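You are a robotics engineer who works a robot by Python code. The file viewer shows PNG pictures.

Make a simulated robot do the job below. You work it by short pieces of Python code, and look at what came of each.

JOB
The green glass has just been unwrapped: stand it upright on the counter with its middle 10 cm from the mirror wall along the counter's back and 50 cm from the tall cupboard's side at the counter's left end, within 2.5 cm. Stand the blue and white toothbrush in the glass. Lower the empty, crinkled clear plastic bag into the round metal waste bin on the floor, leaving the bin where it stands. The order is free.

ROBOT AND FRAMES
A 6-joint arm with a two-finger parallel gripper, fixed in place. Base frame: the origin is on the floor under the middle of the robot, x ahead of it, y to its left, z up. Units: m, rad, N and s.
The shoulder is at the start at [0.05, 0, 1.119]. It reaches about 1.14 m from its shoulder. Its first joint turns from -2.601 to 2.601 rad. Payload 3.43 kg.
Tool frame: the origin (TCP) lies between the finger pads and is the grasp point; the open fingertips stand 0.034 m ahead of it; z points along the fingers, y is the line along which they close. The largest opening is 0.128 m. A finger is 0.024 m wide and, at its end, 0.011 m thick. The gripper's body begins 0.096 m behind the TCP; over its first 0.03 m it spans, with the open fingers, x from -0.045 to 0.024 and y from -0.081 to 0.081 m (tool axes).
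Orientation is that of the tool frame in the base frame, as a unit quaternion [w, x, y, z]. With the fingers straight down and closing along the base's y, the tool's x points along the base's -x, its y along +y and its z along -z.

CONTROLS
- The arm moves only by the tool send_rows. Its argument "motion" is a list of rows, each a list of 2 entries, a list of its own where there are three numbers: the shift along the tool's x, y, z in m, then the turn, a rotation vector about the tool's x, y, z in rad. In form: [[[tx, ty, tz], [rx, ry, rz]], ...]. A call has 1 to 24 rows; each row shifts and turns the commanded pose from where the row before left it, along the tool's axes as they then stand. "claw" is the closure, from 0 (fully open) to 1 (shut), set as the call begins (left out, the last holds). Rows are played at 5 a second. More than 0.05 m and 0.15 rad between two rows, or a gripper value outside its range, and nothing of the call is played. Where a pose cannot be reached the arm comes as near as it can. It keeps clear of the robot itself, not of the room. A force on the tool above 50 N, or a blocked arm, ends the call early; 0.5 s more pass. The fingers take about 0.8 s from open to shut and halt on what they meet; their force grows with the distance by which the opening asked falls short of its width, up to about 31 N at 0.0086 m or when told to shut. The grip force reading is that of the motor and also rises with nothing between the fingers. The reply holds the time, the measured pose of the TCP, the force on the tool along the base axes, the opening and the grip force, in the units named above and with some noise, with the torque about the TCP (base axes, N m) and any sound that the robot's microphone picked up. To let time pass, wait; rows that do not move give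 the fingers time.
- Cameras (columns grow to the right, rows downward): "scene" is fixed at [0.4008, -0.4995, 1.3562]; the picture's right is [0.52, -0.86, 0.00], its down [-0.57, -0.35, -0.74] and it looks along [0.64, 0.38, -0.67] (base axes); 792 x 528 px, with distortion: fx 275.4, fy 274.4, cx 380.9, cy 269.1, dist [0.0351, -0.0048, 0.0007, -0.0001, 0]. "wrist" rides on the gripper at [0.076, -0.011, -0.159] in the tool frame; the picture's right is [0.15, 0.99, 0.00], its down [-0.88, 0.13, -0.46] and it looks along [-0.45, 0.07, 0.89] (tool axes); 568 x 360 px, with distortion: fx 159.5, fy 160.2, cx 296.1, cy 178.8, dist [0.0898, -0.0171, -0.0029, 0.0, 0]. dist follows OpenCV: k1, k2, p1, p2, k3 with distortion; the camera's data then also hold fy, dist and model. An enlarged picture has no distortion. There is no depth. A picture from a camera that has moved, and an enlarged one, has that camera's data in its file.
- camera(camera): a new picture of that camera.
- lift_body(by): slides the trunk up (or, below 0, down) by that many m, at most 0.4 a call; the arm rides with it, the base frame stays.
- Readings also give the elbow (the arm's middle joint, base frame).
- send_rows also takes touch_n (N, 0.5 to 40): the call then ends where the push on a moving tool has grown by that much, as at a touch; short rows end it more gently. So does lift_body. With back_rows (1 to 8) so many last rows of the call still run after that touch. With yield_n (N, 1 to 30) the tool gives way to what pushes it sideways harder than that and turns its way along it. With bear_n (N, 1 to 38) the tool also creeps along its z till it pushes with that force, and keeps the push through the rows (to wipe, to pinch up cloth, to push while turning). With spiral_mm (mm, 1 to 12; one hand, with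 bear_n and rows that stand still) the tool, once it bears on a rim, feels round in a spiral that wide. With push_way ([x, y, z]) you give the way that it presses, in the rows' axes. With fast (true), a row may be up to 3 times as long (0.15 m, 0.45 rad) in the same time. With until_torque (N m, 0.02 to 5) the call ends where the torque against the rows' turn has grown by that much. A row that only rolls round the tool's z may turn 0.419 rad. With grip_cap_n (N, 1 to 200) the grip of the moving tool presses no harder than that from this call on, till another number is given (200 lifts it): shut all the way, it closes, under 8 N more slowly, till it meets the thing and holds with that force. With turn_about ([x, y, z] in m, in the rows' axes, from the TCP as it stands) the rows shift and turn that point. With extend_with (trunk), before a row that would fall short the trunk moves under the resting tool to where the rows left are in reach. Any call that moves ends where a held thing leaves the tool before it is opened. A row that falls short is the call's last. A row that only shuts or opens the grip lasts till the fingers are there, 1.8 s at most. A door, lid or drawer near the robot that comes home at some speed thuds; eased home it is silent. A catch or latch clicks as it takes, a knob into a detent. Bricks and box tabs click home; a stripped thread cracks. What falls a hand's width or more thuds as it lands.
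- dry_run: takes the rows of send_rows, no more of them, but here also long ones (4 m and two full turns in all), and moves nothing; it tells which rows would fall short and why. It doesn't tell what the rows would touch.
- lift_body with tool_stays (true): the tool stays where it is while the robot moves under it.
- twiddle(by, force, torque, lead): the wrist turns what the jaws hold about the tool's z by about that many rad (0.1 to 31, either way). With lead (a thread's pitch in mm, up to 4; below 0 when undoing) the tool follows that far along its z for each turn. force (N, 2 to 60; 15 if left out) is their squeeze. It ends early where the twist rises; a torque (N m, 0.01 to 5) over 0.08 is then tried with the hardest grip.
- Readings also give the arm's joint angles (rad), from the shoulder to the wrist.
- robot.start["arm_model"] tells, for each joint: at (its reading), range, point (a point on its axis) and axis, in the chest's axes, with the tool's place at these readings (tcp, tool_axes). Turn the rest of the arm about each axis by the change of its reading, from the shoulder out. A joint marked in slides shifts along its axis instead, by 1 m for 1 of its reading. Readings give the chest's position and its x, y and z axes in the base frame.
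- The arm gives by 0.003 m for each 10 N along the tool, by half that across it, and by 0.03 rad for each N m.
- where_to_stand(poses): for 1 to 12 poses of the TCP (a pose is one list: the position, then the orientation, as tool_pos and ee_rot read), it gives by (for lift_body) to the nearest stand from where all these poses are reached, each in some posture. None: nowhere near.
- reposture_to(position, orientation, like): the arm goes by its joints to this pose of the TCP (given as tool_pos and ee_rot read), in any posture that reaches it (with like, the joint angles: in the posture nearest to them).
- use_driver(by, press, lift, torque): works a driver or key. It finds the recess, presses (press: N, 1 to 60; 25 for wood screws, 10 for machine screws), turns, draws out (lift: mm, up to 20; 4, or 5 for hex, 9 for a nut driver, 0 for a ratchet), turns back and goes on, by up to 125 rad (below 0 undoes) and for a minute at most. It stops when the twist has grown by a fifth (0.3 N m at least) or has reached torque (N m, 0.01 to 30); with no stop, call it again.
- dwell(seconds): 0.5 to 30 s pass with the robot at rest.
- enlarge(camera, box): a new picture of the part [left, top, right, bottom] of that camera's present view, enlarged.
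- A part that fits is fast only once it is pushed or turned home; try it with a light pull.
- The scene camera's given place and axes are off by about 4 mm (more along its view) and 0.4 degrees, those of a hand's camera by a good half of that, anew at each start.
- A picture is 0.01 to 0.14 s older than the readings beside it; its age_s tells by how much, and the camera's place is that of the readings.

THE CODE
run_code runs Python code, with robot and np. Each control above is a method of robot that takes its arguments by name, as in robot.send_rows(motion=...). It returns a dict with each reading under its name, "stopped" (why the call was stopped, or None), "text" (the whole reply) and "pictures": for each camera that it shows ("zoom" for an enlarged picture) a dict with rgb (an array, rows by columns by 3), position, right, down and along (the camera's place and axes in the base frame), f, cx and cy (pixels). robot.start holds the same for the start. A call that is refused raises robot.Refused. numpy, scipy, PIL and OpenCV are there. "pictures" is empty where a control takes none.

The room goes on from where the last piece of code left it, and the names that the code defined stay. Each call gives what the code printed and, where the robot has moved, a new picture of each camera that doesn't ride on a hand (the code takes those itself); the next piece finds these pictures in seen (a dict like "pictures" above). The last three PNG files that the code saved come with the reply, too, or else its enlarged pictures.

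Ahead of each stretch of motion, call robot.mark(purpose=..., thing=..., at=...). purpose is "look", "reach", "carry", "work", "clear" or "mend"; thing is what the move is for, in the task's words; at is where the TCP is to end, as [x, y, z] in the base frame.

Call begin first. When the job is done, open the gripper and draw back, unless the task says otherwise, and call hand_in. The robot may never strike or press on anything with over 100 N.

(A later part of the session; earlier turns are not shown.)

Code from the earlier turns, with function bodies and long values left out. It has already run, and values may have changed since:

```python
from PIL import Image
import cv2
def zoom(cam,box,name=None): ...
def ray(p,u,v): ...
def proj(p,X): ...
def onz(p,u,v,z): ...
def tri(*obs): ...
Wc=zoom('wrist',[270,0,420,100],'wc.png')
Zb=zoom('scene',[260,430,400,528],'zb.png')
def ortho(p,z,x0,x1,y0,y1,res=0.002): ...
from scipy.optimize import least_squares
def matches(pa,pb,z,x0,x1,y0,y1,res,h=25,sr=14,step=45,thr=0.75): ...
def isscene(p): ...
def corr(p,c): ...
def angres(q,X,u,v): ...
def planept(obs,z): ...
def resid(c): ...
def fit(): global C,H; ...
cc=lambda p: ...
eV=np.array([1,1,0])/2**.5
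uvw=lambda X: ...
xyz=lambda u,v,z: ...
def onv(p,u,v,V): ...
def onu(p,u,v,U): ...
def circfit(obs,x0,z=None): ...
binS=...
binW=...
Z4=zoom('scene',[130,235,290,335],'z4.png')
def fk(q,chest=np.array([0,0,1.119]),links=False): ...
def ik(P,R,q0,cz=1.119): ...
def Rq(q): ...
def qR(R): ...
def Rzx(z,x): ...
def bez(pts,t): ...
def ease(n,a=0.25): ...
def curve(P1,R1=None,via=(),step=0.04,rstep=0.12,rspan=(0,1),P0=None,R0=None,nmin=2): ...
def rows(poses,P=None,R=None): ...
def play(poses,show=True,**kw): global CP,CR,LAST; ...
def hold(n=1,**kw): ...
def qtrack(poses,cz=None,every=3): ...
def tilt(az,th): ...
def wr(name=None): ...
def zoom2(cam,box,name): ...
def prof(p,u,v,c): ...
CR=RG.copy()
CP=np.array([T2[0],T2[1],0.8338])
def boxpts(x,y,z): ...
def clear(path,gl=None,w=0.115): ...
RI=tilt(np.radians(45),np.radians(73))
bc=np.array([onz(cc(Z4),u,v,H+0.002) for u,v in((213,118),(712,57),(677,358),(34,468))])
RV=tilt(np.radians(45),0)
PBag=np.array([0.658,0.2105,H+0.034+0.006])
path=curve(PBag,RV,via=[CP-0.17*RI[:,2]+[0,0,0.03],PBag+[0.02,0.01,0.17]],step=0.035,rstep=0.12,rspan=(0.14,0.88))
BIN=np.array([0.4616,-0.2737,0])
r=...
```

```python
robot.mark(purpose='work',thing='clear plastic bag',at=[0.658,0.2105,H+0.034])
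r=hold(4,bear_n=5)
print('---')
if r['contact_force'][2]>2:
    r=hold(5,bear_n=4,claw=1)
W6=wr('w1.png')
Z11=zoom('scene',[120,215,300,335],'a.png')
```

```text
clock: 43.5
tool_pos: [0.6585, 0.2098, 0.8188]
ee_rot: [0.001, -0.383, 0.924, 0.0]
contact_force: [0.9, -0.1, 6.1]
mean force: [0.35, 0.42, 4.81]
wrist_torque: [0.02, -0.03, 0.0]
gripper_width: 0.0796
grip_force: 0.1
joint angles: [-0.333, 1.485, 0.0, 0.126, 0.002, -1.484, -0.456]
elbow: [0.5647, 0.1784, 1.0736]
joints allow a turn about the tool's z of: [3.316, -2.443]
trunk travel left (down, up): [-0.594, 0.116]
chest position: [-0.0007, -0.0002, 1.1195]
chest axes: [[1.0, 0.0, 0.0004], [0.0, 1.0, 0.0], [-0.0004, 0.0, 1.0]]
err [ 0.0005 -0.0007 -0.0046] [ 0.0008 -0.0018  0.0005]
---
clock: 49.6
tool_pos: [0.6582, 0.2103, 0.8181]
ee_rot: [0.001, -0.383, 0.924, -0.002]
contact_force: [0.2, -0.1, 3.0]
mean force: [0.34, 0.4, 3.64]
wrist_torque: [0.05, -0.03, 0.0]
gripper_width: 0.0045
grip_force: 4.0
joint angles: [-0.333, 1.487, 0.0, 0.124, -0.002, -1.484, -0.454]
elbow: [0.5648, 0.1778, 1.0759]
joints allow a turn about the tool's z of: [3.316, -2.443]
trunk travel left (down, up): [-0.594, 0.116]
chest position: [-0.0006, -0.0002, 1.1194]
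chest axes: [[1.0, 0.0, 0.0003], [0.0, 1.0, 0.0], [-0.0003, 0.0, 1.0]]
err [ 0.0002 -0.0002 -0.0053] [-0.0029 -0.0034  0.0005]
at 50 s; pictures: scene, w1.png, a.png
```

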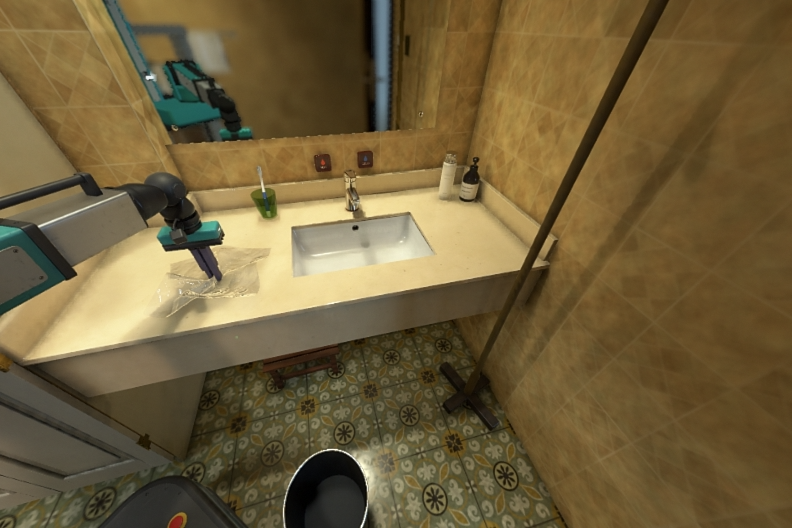

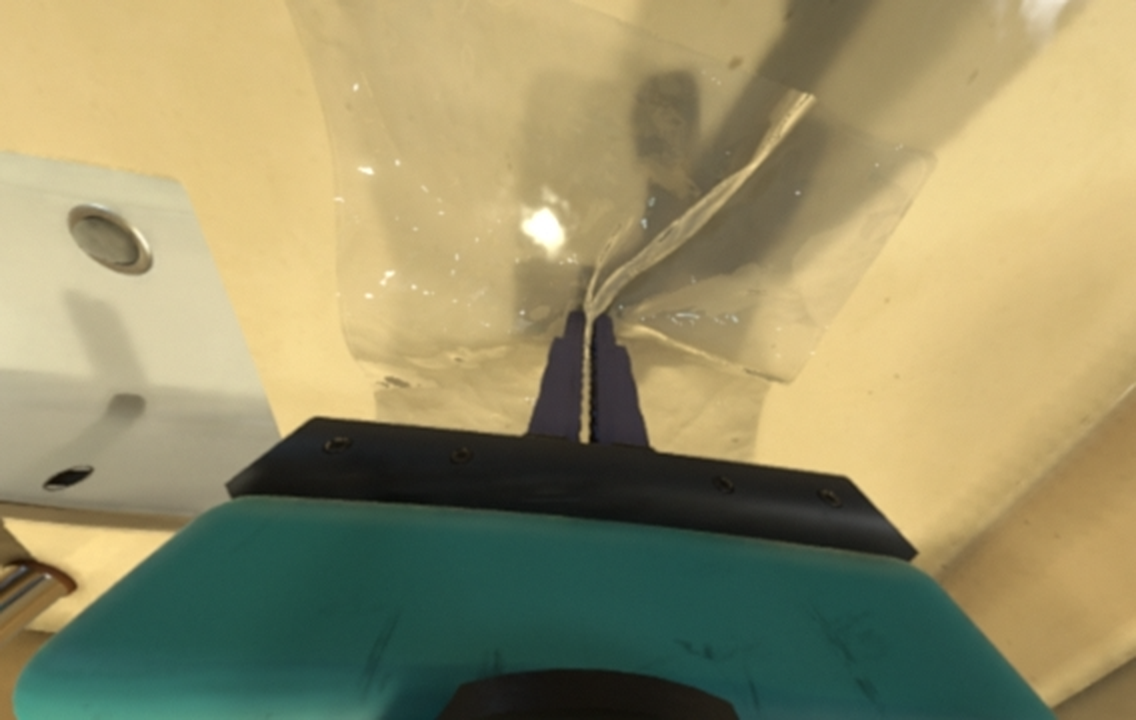

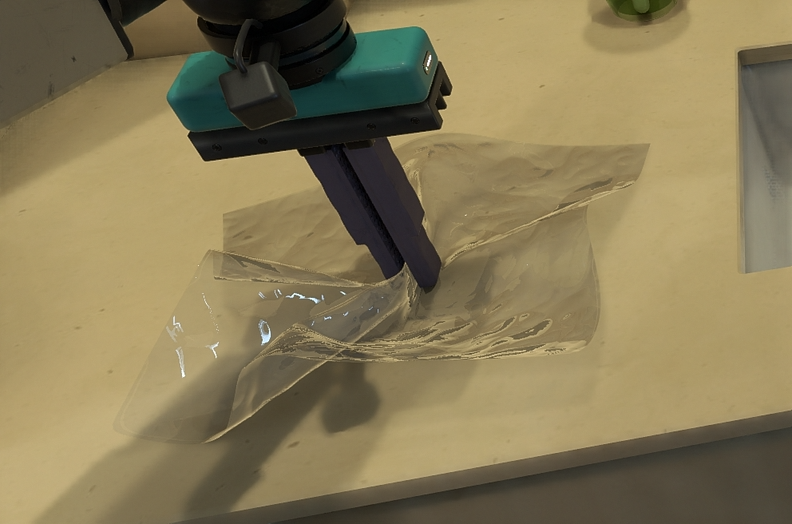

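```python
CP=np.array([0.658,0.2105,0.8165])
robot.mark(purpose='carry',thing='clear plastic bag',at=[BIN[0],BIN[1],0.14])
path=[(CP,CR)]+curve(CP+[-0.02,-0.05,0.17],via=[CP+[0,0,0.11]],step=0.028)
r=play(path,claw=1)
W6=wr('w1.png')
Z11=zoom('scene',[90,165,300,325],'a.png')
```

```text
clock: 52.0
tool_pos: [0.6382, 0.1642, 0.99]
ee_rot: [0.004, -0.384, 0.923, 0.008]
contact_force: [-0.7, 9.1, 4.9]
wrist_torque: [0.35, 0.09, -0.06]
gripper_width: 0.0021
grip_force: 31.0
joint angles: [-0.265, 1.761, 0.0, 0.099, 0.017, -1.752, -0.518]
elbow: [0.543, 0.1339, 1.2202]
joints allow a turn about the tool's z of: [3.491, -2.443]
trunk travel left (down, up): [-0.594, 0.116]
chest position: [-0.001, 0.0003, 1.1196]
chest axes: [[1.0, 0.0, 0.0007], [0.0, 1.0, -0.0005], [-0.0007, 0.0005, 1.0]]
err [0.0002 0.0037 0.0035] [ 0.0178 -0.0013  0.0031]
at 53 s; pictures: scene, w1.png, a.png
```

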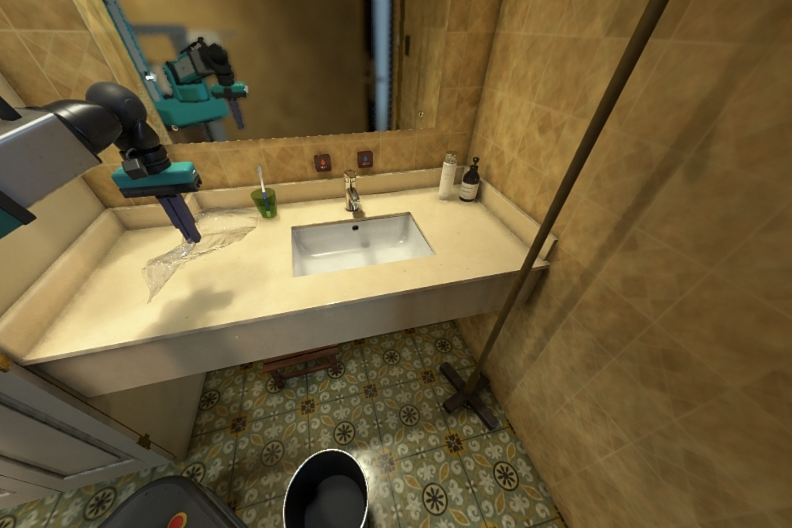

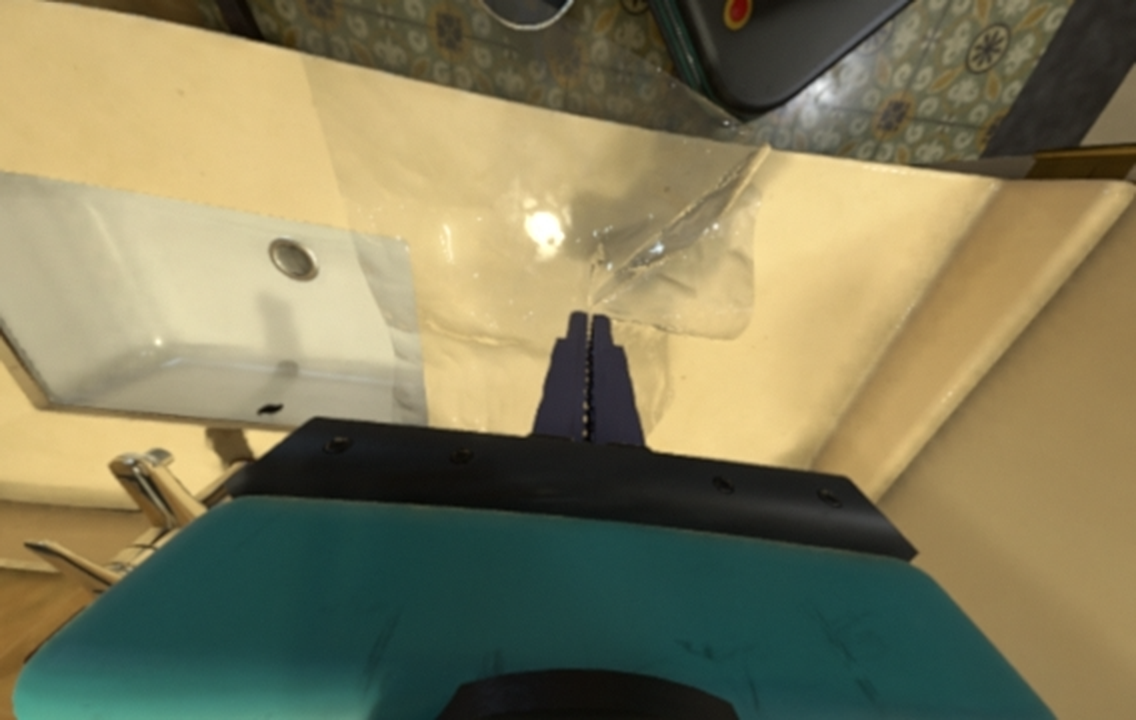

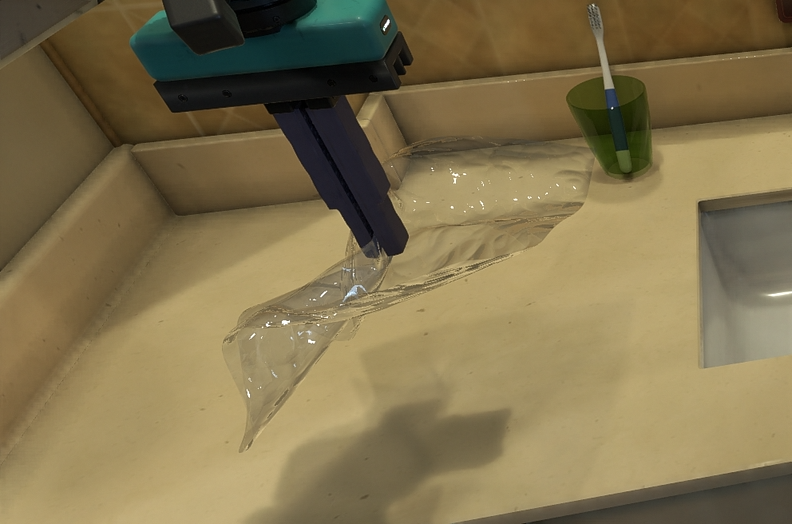

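```python
PA=BIN+0.013*eV+[0,0,0.49]
path=curve(PA,via=[[0.63,-0.14,1.02],[0.50,-0.36,1.02],PA+[0.008,-0.005,0.28]],step=0.046)
print(len(path),max(np.linalg.norm(x[0]) for x in rows(path)));qtrack(path,every=1)
for p,R in path: print(uvw(p))
print(robot.dry_run(motion=rows(path[:24]))['text'])
print(tri((cc(Z11),243,450),(cc(W6),747/2,335/2)),tri((cc(Z11),243,450),(cc(W6),757/2,200/2)))
```

```text
24 0.04522291006809815
0 [0.6378 0.1546 0.9872] [-0.2574  1.7552  0.      0.0982  0.0001 -1.7551 -0.5281] 0.0
1 [0.6371 0.1374 0.989 ] [-0.2301  1.7596  0.      0.0938  0.0001 -1.7596 -0.5554] 0.0
2 [0.6354 0.1101 0.9918] [-0.186   1.7664  0.      0.0871  0.0001 -1.7663 -0.5994] 0.0
3 [0.632  0.0745 0.995 ] [-0.1275  1.7745  0.      0.0791  0.0001 -1.7744 -0.658 ] 0.0
4 [0.6265 0.0332 0.9978] [-0.0576  1.7824  0.      0.0706  0.0001 -1.7823 -0.7278] 0.0
5 [ 0.6187 -0.0109  0.9995] [ 0.0191  1.7882  0.      0.0625  0.0001 -1.7882 -0.8046] 0.0
6 [ 0.609  -0.0551  0.999 ] [ 0.0981  1.7901  0.      0.0554  0.0001 -1.7901 -0.8836] 0.0
7 [ 0.5972 -0.0986  0.9955] [ 0.1782  1.7863  0.      0.0491  0.0001 -1.7863 -0.9637] 0.0
8 [ 0.5834 -0.1409  0.9878] [ 0.2582  1.7745  0.      0.0433  0.0001 -1.7745 -1.0437] 0.0
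9 [ 0.5676 -0.1809  0.974 ] [ 0.3362  1.7515  0.      0.0374  0.0001 -1.7515 -1.1217] 0.0
10 [ 0.5505 -0.2165  0.9521] [ 0.4082  1.7134  0.      0.0309  0.0001 -1.7133 -1.1937] 0.0
11 [ 0.5335 -0.2446  0.9212] [ 0.4684  1.6581  0.      0.0239  0.0001 -1.6581 -1.2538] 0.0
12 [ 0.5184 -0.2635  0.8831] [ 0.5124  1.5882  0.      0.0175  0.0001 -1.5881 -1.2979] 0.0
13 [ 0.5061 -0.274   0.841 ] [ 0.541   1.5092  0.      0.0131  0.0001 -1.5091 -1.3265] 0.0
14 [ 0.4966 -0.2786  0.7971] [ 0.5579  1.426   0.      0.0119  0.0001 -1.4259 -1.3434] 0.0
15 [ 0.4892 -0.2794  0.7524] [ 0.5665  1.3417  0.      0.0145  0.0001 -1.3417 -1.352 ] 0.0
16 [ 0.4837 -0.2778  0.7076] [ 0.5697  1.2585  0.      0.0211  0.0001 -1.2585 -1.3552] 0.0
17 [ 0.4794 -0.2749  0.6627] [ 0.5694  1.1781  0.      0.0318  0.0001 -1.1781 -1.3549] 0.0
18 [ 0.4762 -0.2715  0.6181] [ 0.5672  1.1022  0.      0.0464  0.0001 -1.1022 -1.3527] 0.0
19 [ 0.474  -0.2685  0.5765] [ 0.5646  1.0358  0.      0.0633  0.0001 -1.0358 -1.3501] 0.0
20 [ 0.4725 -0.2663  0.5407] [ 0.5626  0.9824  0.      0.0803  0.0001 -0.9824 -1.3481] 0.0
21 [ 0.4715 -0.2651  0.5132] [ 0.5615  0.9439  0.      0.0948  0.0001 -0.9439 -1.347 ] 0.0
22 [ 0.471  -0.2646  0.4959] [ 0.5613  0.9208  0.      0.1045  0.0001 -0.9208 -1.3468] 0.0
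23 [ 0.4708 -0.2645  0.49  ] [ 0.5612  0.9131  0.      0.1079  0.0001 -0.9131 -1.3467] 0.0
[0.3417 0.5604 0.9872]
[0.3533 0.5477 0.989 ]
[0.3714 0.5271 0.9918]
[0.3942 0.4996 0.995 ]
[0.4195 0.4665 0.9978]
[0.4452 0.4298 0.9995]
[0.4695 0.3917 0.999 ]
[0.492  0.3526 0.9955]
[0.5121 0.3129 0.9878]
[0.5293 0.2734 0.974 ]
[0.5423 0.2362 0.9521]
[0.5502 0.2043 0.9212]
[0.5529 0.1803 0.8831]
[0.5517 0.1641 0.841 ]
[0.5482 0.1541 0.7971]
[0.5435 0.1484 0.7524]
[0.5384 0.1456 0.7076]
[0.5333 0.1446 0.6627]
[0.5287 0.1448 0.6181]
[0.525  0.1453 0.5765]
[0.5224 0.1457 0.5407]
[0.5209 0.1459 0.5132]
[0.5201 0.1459 0.4959]
[0.5199 0.1459 0.49  ]
would fall short: row 23, 24 (row 23: the arm would meet the robot's body; short by 0.004 m and 0.0 rad; the last pose is in reach with the trunk moved by -0.05 m; with extend_with the robot looks for a place from which the rows are in reach)
(array([0.5212, 0.395 , 0.7028]), [0.0016, 0.0016]) (array([0.4926, 0.1877, 0.8541]), [0.0018, 0.0018])
at 56 s; pictures: scene
```

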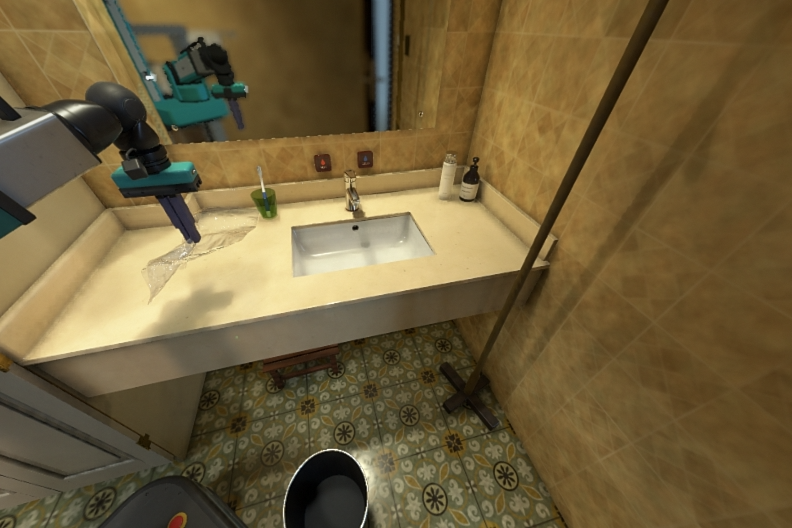

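```python
PA=BIN+0.013*eV+[0.02,0,0.57]
path=curve(PA,via=[[0.63,-0.14,1.02],[0.51,-0.35,1.02],PA+[0.003,-0.005,0.22]],step=0.043)
t=robot.dry_run(motion=rows(path))['text'];print(len(path),t)
if 'every row' in t:
    r=play(path)
W7=wr('w1.png')
Z13=zoom('scene',[200,360,460,528],'a.png')
```

```text
23 every row is in reach
clock: 64.6
tool_pos: [0.4907, -0.2649, 0.572]
ee_rot: [-0.002, -0.383, 0.924, -0.001]
contact_force: [-0.2, 0.5, -1.5]
wrist_torque: [-0.02, 0.02, 0.01]
gripper_width: 0.0017
grip_force: 31.1
joint angles: [0.539, 1.04, 0.0, 0.077, -0.003, -1.042, -1.326]
elbow: [0.4162, -0.2213, 0.8675]
joints allow a turn about the tool's z of: [4.189, -1.571]
trunk travel left (down, up): [-0.594, 0.116]
chest position: [-0.0005, -0.0002, 1.1195]
chest axes: [[1.0, 0.0, 0.0002], [0.0, 1.0, 0.0], [-0.0002, 0.0, 1.0]]
err [-0.0001 -0.0004  0.002 ] [-0.0034  0.0029  0.0005]
at 65 s; pictures: scene, w1.png, a.png
```

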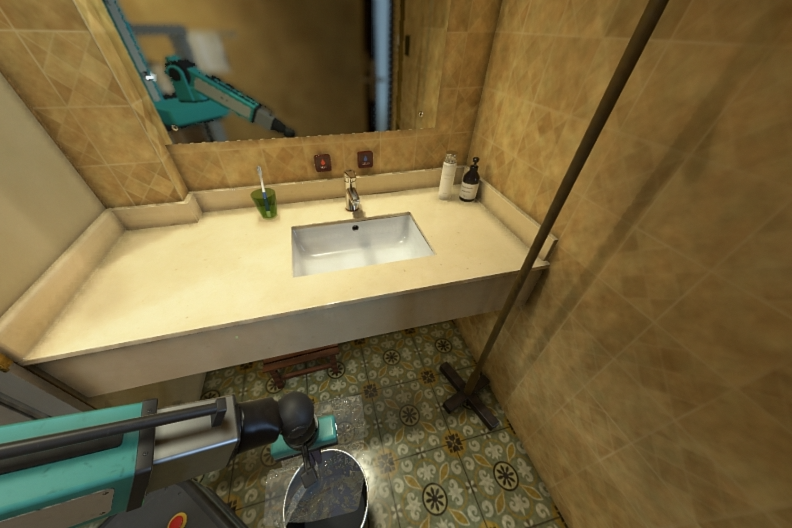

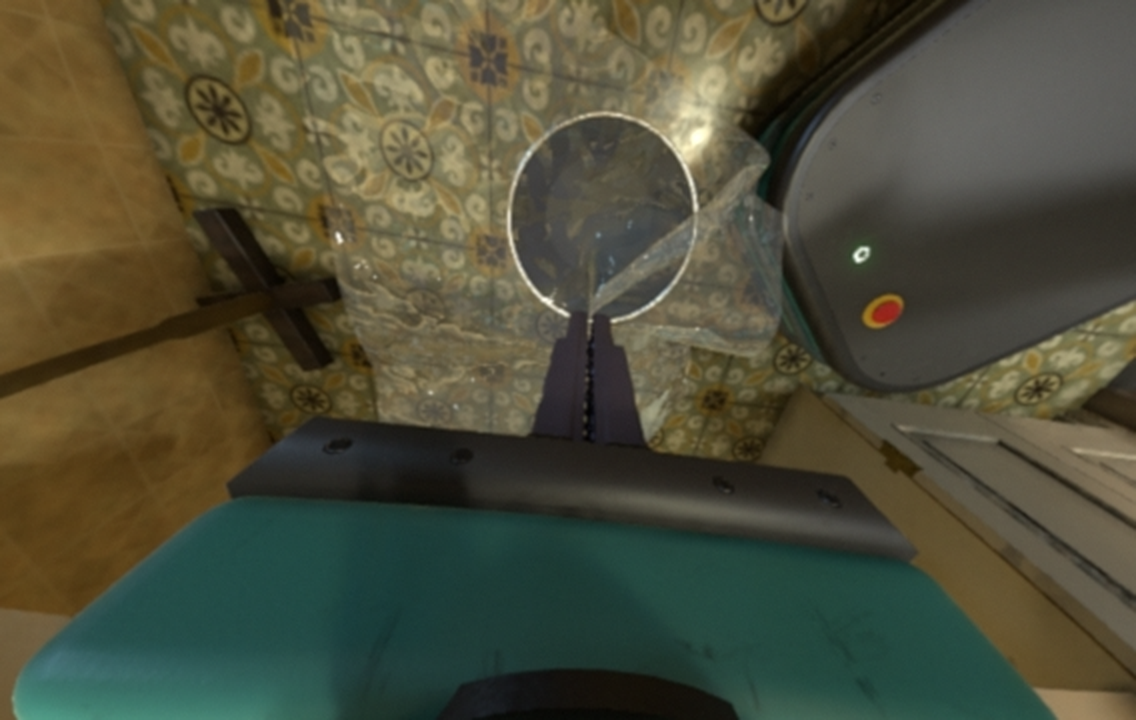

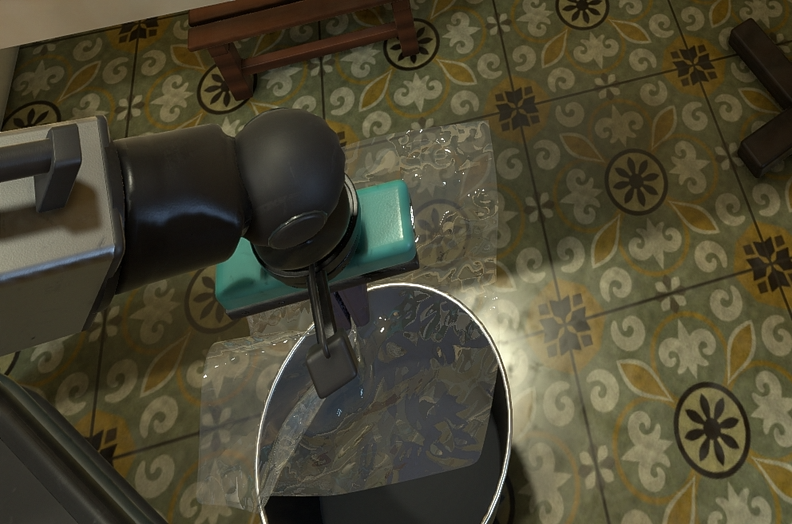

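```python
W7a=zoom2('wrist',[215,45,390,175],'a.png')
def rimpts(p,c,R,z,n=36,w=0.012):
    g=cv2.GaussianBlur(cv2.cvtColor(p['rgb'],cv2.COLOR_RGB2GRAY).astype(np.float32),(0,0),1);out=[];q=cc(p)
    for a in np.linspace(0,2*np.pi,n,endpoint=False):
        rs=np.linspace(R-w,R+w,61);uv=proj(q,np.stack([c[0]+rs*np.cos(a),c[1]+rs*np.sin(a),np.full(61,z)],1))
        if (uv<2).any() or (uv[:,0]>g.shape[1]-3).any() or (uv[:,1]>g.shape[0]-3).any(): continue
        v=cv2.remap(g,uv[None,:,0].astype(np.float32),uv[None,:,1].astype(np.float32),cv2.INTER_LINEAR)[0]
        k=v.argmax()
        if 3<k<57 and v[k]>max(v[0],v[-1])+25: out.append(tuple(uv[k]))
    return out
obs=[(p,rimpts(p,BIN,0.128,0.243,w=0.016)) for p in(Zb,Wc,W7a)]
print([len(L) for p,L in obs])
def f(x): return [np.linalg.norm(onz(cc(p),u,v,x[3])[:2]-x[:2])-x[2] for p,L in obs for u,v in L]
fb=least_squares(f,[0.46,-0.27,0.128,0.24],loss='soft_l1',f_scale=0.001);print(fb.x,np.std(fb.fun))
print(circfit([obs[2]],[0.46,-0.27,0.128],fb.x[3]))
```

```text
[22, 32, 33]
[ 0.4614 -0.2769  0.1264  0.2547] 0.001475578889901165
(array([ 0.4613, -0.2788,  0.1259]), np.float64(0.0015007531646613337))
at 65 s; pictures: a.png
```

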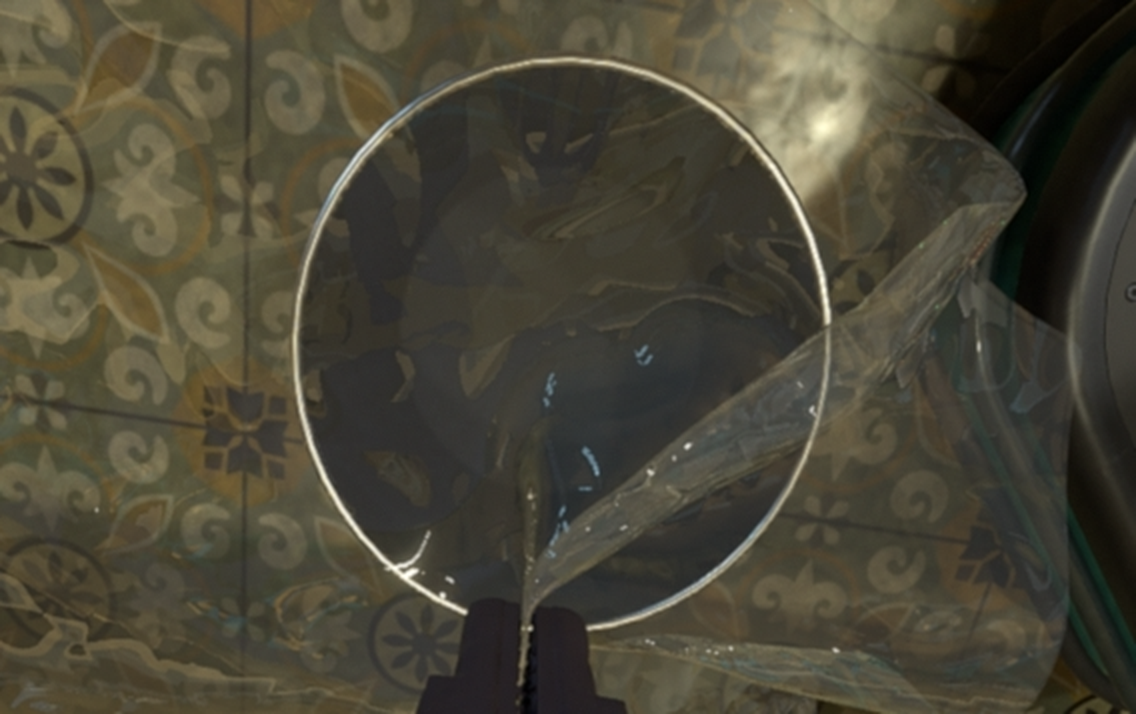

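```python
BIN=np.array([0.4613,-0.2775,0])
Zm=zoom('scene',[120,30,310,150],'a.png')
W7b=zoom2('wrist',[380,0,568,360],'b.png')
for uv in((895,390),(850,375),(785,240),(950,375),(1130,285)): 
    print([uvw(onz(cc(W7),uv[0]/2,uv[1]/2,z)) for z in(0.2,0.3)])
```

```text
[array([-0.0616,  0.3327,  0.2   ]), array([0.0537, 0.2852, 0.3   ])]
[array([0.0309, 0.3142, 0.2   ]), array([0.1287, 0.2701, 0.3   ])]
[array([0.2434, 0.1075, 0.2   ]), array([0.3009, 0.1026, 0.3   ])]
[array([-0.1335,  0.2899,  0.2   ]), array([-0.0045,  0.2504,  0.3   ])]
[array([-0.2894,  0.1086,  0.2   ]), array([-0.1309,  0.1035,  0.3   ])]
at 65 s; pictures: a.png, b.png
```

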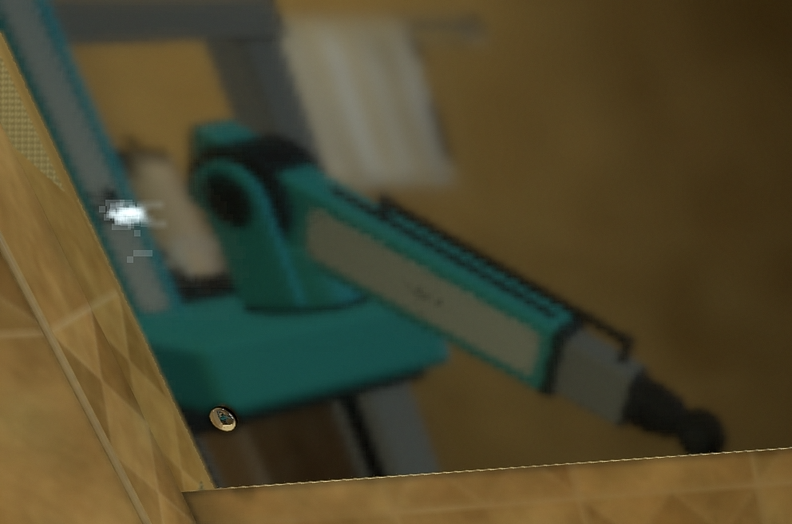

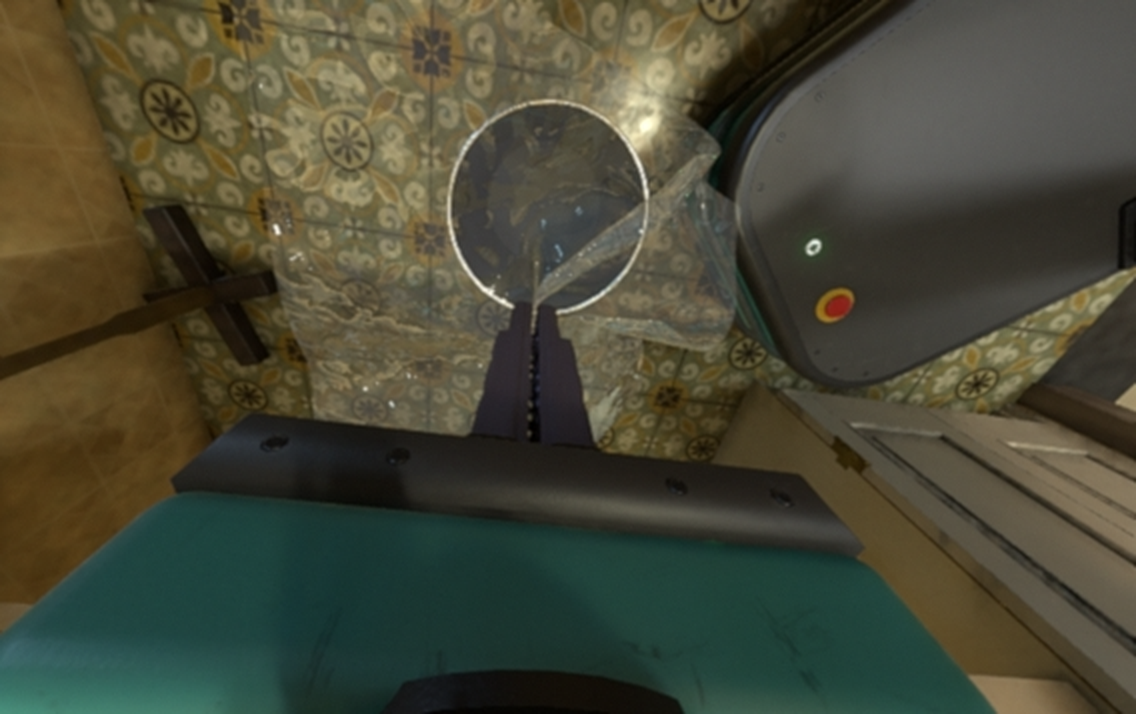

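```python
PE=BIN+0.013*eV+[0,0,0.11]
robot.mark(purpose='carry',thing='clear plastic bag',at=PE.tolist())
r=robot.lift_body(by=-0.4);LAST=r;print(r['text'])
CP=CP+[0,0,r['chest position'][2]-1.1195]
W8=wr('w1.png')
Z13=zoom('scene',[240,410,420,528],'a.png')
```

```text
clock: 69.5
tool_pos: [0.4915, -0.2657, 0.2306]
ee_rot: [-0.001, -0.383, 0.924, -0.001]
contact_force: [-0.9, 0.6, -1.3]
wrist_torque: [0.0, 0.0, 0.01]
gripper_width: 0.0017
grip_force: 30.6
joint angles: [0.541, 1.052, 0.0, 0.075, -0.002, -1.054, -1.326]
elbow: [0.4188, -0.2194, 0.5266]
trunk travel left (down, up): [-0.247, 0.463]
chest position: [0.0002, 0.001, 0.7721]
chest axes: [[1.0, 0.0, 0.0], [0.0, 1.0, 0.0], [0.0, 0.0, 1.0]]
stops so far: 1, the hardest at 77 N
stopped: the force on the tool passed its limit at 77 N (the readings are from after the stop); the commanded pose is now the measured one
at 69 s; hardest force stop 77 N; pictures: scene, w1.png, a.png
```

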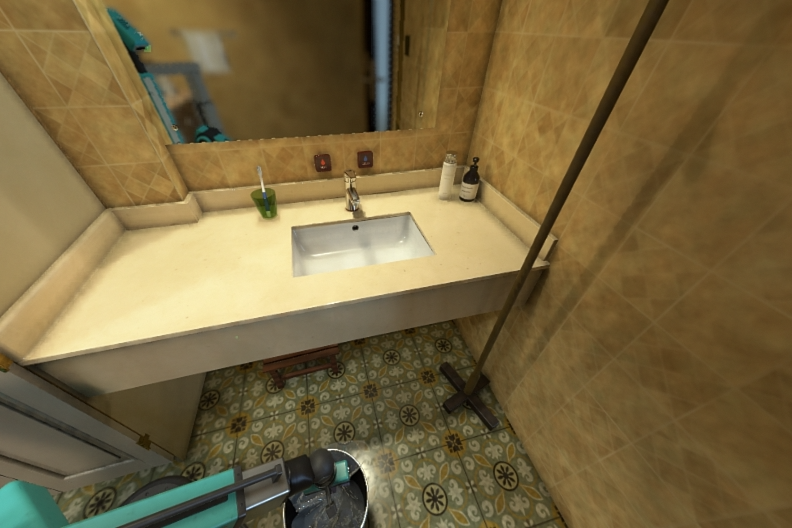

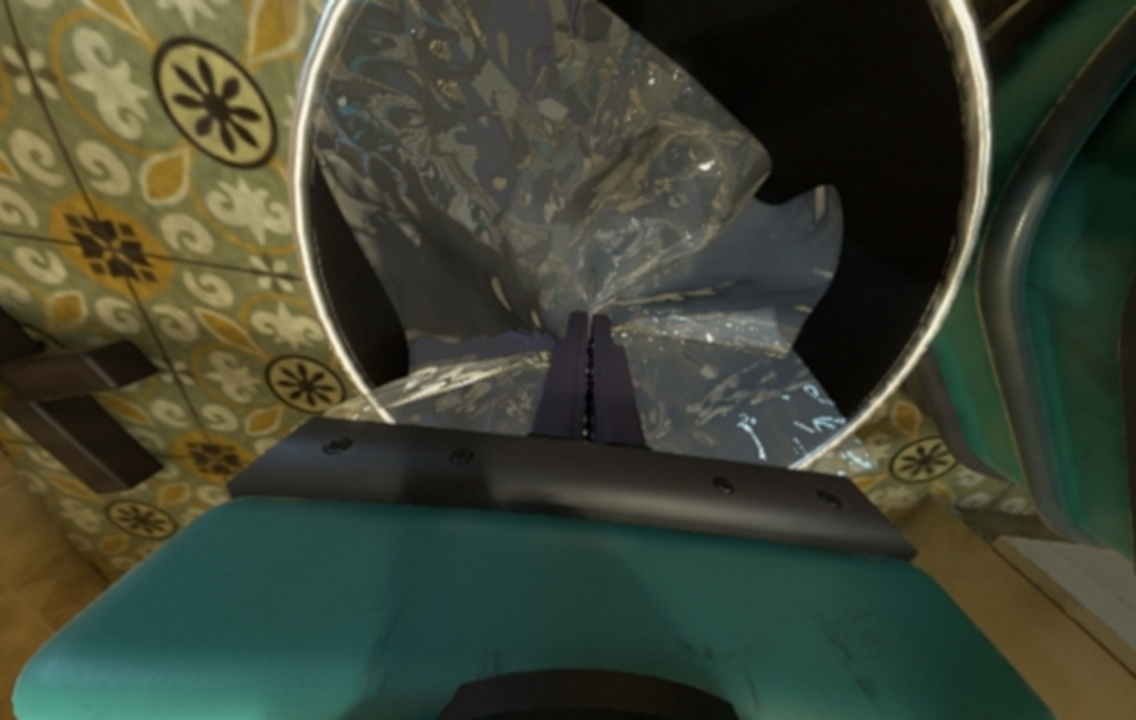

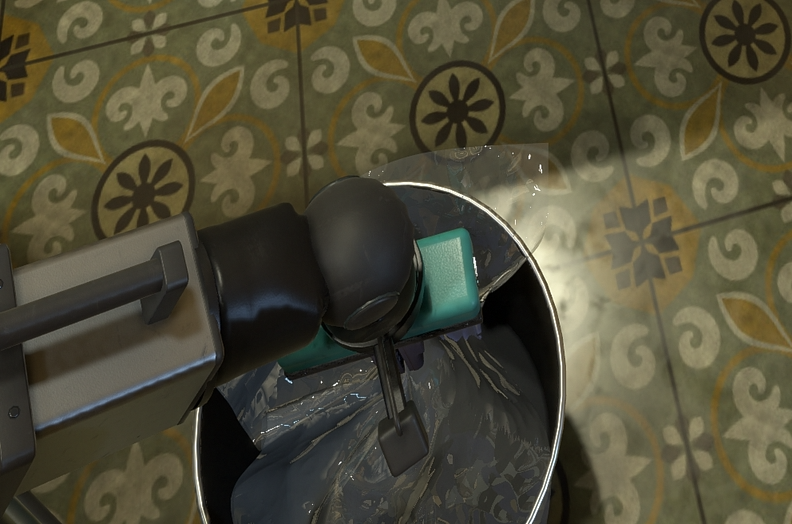

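```python
CP=np.array(r['tool_pos']);CR=Rq(r['ee_rot'])
for p in(Zb,Z13,W8):
    L=rimpts(p,BIN,0.126,0.2547,n=72,w=0.014)
    f=least_squares(lambda x:[np.linalg.norm(onz(cc(p),u,v,0.2547)[:2]-x[:2])-x[2] for u,v in L],[0.46,-0.27,0.126],loss='cauchy',f_scale=0.001);print(len(L),f.x)
W8a=zoom2('wrist',[120,0,520,260],'b.png')
Z14=zoom('scene',[290,430,400,503],'a.png')
Z15=zoom('scene',[0,400,300,528],'c.png')
```

```text
42 [ 0.4609 -0.2757  0.1263]
23 [ 0.4606 -0.2763  0.1265]
30 [ 0.4621 -0.2769  0.1284]
at 69 s; pictures: b.png, a.png, c.png
```

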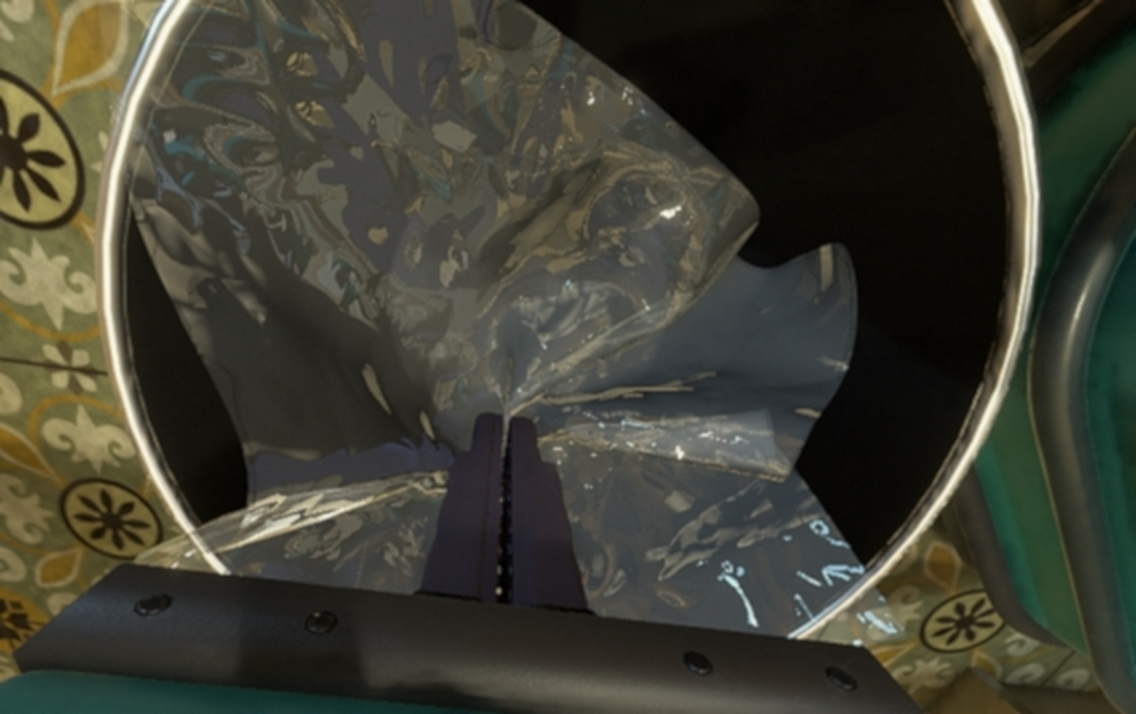

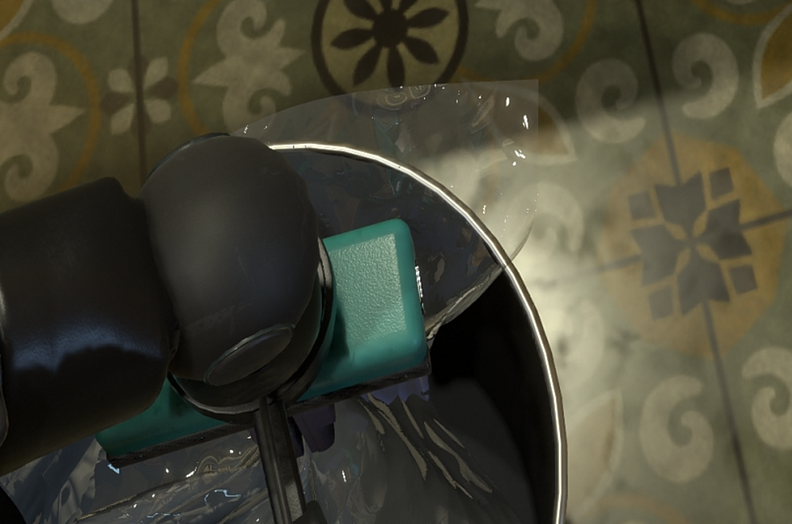

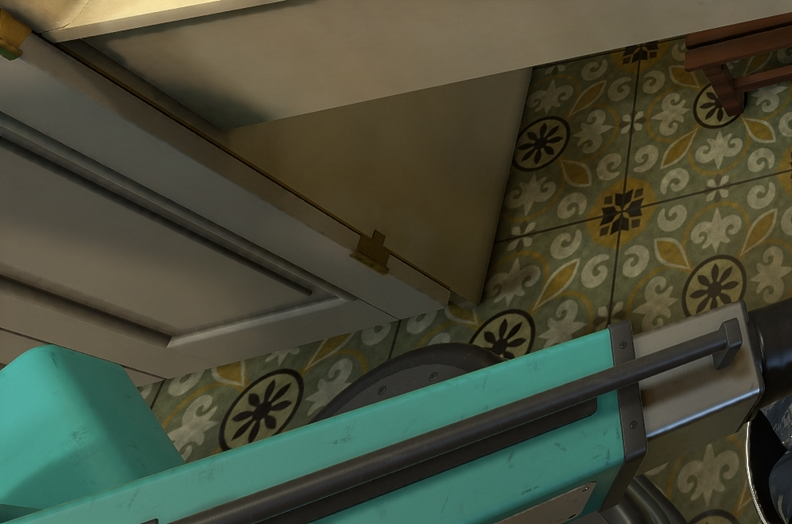

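```python
BIN=np.array([0.4615,-0.2768,0])
P1=BIN+0.010*eV+[0,0,0.168]
path=[(CP,CR)]*2+curve(P1,RV,via=[P1+[0.005,0.002,0.04]],step=0.006)
t=robot.dry_run(motion=rows(path))['text'];print(len(path),t)
if 'every row' in t:
    r=play(path,grip_cap_n=5,touch_n=12)
W8=wr('w1.png')
Z13=zoom('scene',[240,410,420,528],'a.png')
```

```text
16 every row is in reach
clock: 73.3
tool_pos: [0.4694, -0.2702, 0.1698]
ee_rot: [0.0, -0.384, 0.923, -0.003]
contact_force: [-0.2, -0.1, 1.1]
wrist_torque: [-0.04, 0.0, 0.0]
gripper_width: 0.002
grip_force: 7.3
joint angles: [0.571, 0.949, 0.0, 0.093, -0.005, -0.946, -1.354]
elbow: [0.4025, -0.2261, 0.473]
joints allow a turn about the tool's z of: [4.363, -1.571]
trunk travel left (down, up): [-0.247, 0.463]
chest position: [0.0001, 0.001, 0.7724]
chest axes: [[1.0, 0.0, 0.0001], [0.0, 1.0, 0.0], [-0.0001, 0.0, 1.0]]
stops so far: 1, the hardest at 77 N
err [ 0.0008 -0.0005  0.0018] [-0.0055 -0.0023  0.0031]
at 73 s; pictures: scene, w1.png, a.png
```

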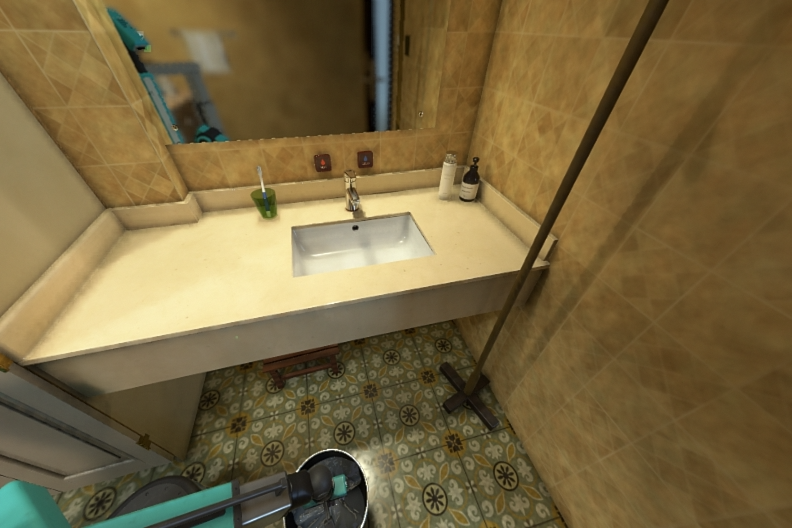

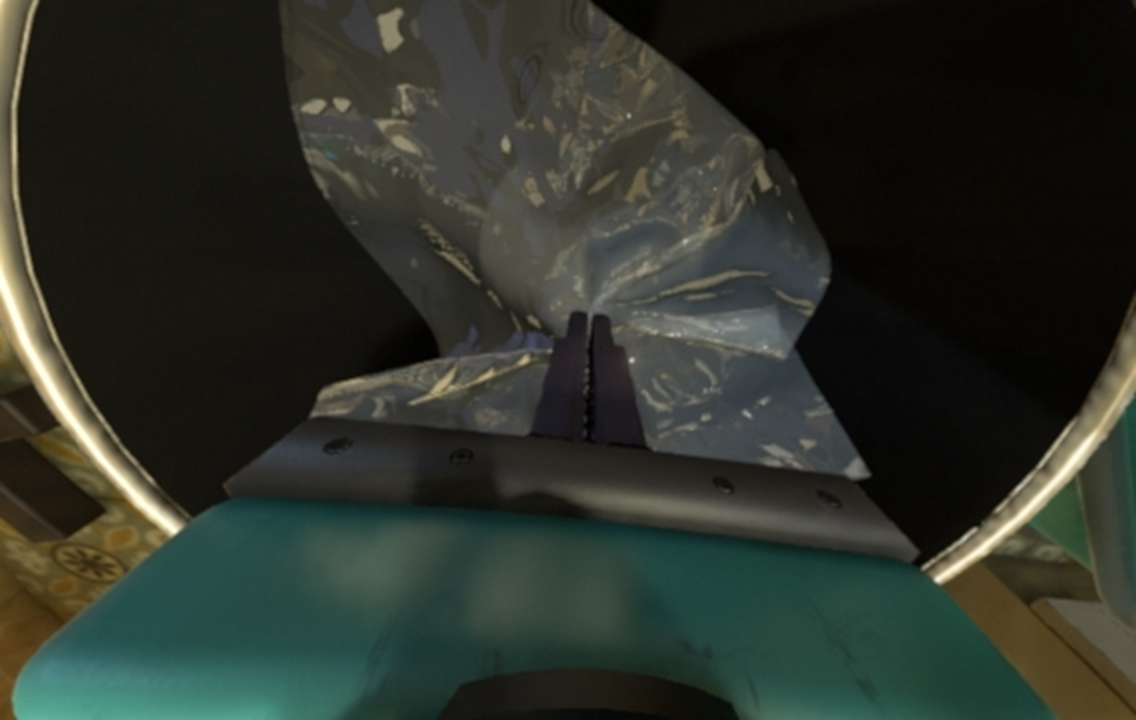

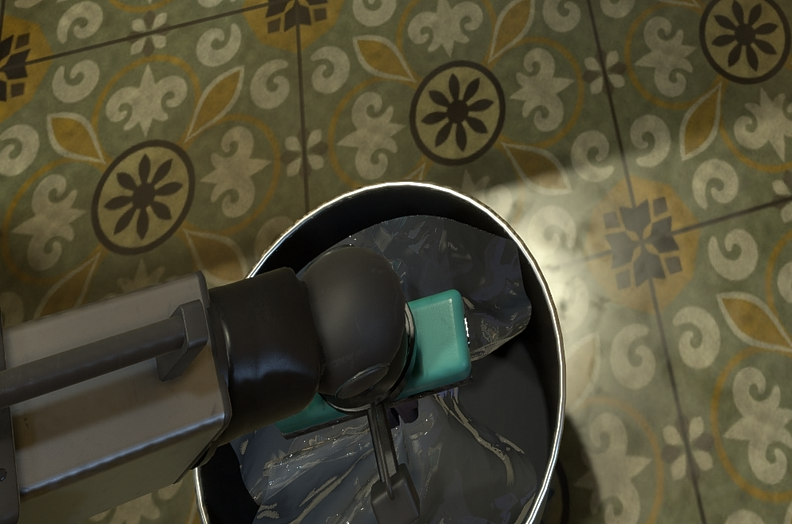

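```python
r=robot.lift_body(by=-0.055,touch_n=12);LAST=r;print(r['text'])
CP=np.array(r['tool_pos']) if r['stopped'] else CP+[0,0,-0.055]
W8=wr('w1.png')
Z13=zoom('scene',[240,440,420,528],'a.png')
```

```text
clock: 75.7
tool_pos: [0.4696, -0.2706, 0.1491]
ee_rot: [0.001, -0.384, 0.923, -0.002]
contact_force: [0.0, -0.7, -0.1]
wrist_torque: [0.03, -0.04, -0.02]
gripper_width: 0.002
grip_force: 7.3
joint angles: [0.572, 0.955, 0.0, 0.091, -0.003, -0.951, -1.356]
elbow: [0.3992, -0.2257, 0.4519]
trunk travel left (down, up): [-0.225, 0.485]
chest position: [-0.0005, 0.0001, 0.7485]
chest axes: [[1.0, 0.0, 0.0001], [0.0, 1.0, 0.0], [-0.0001, 0.0, 1.0]]
stops so far: 1, the hardest at 77 N
stopped: the force on the tool changed by as much as was asked; the commanded pose is now the measured one
at 76 s; pictures: scene, w1.png, a.png
```

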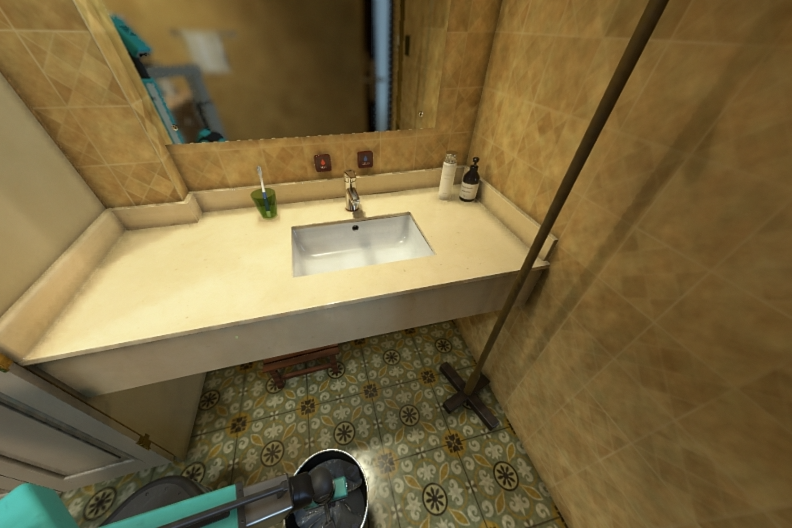

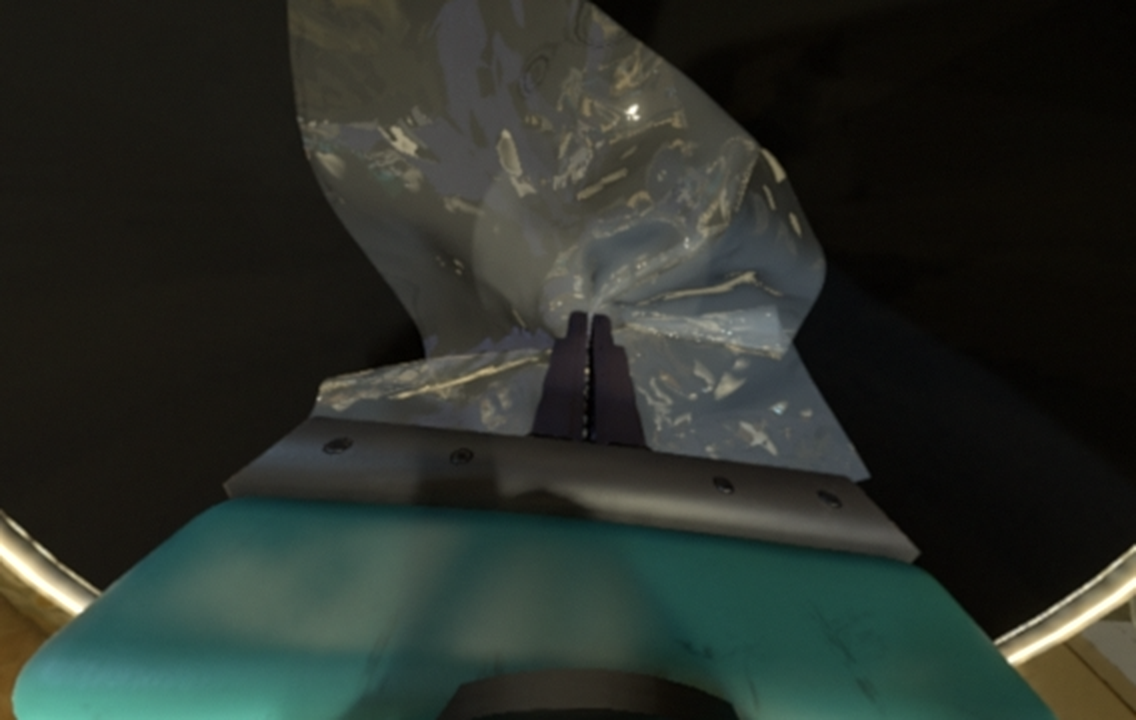

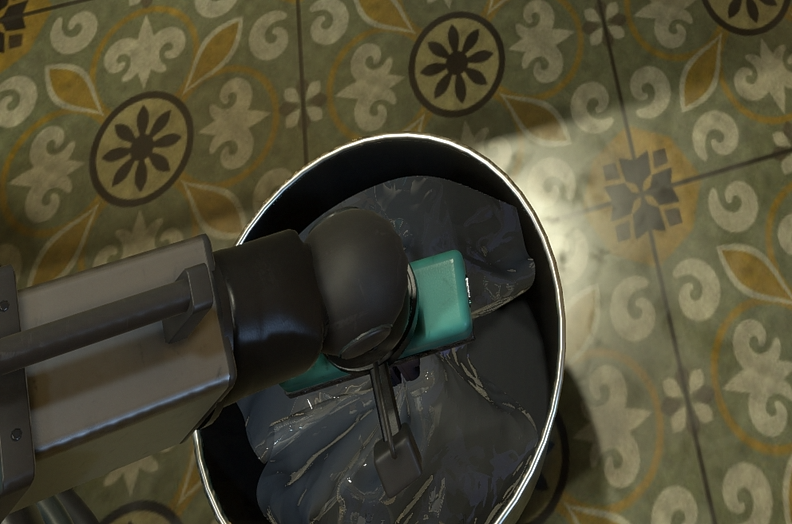

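```python
Z16=zoom('scene',[225,490,435,528],'a.png')
im=Z16['rgb'].astype(float);Image.fromarray((255*(im/255)**0.6).astype(np.uint8)).save('a.png')
def onwall(p,u,v):
    o,d=ray(cc(p),u,v);ts=np.linspace(0.01,1.6,3200);X=o+ts[:,None]*d
    rr=np.linalg.norm(X[:,:2]-BIN[:2],axis=1)-(0.10+0.024*X[:,2]/0.255)
    k=np.where((rr<0)&(X[:,2]<0.26)&(X[:,2]>0))[0]
    return X[k[-1]] if len(k) else None
for uv in((420,177),(516,207),(535,285),(330,215)): print(onwall(Z13,*uv))
```

```text
[ 0.5641 -0.2209  0.1797]
[ 0.5791 -0.3079  0.2307]
[ 0.5587 -0.3343  0.1383]
[ 0.5083 -0.1713  0.1644]
at 76 s; pictures: a.png
```

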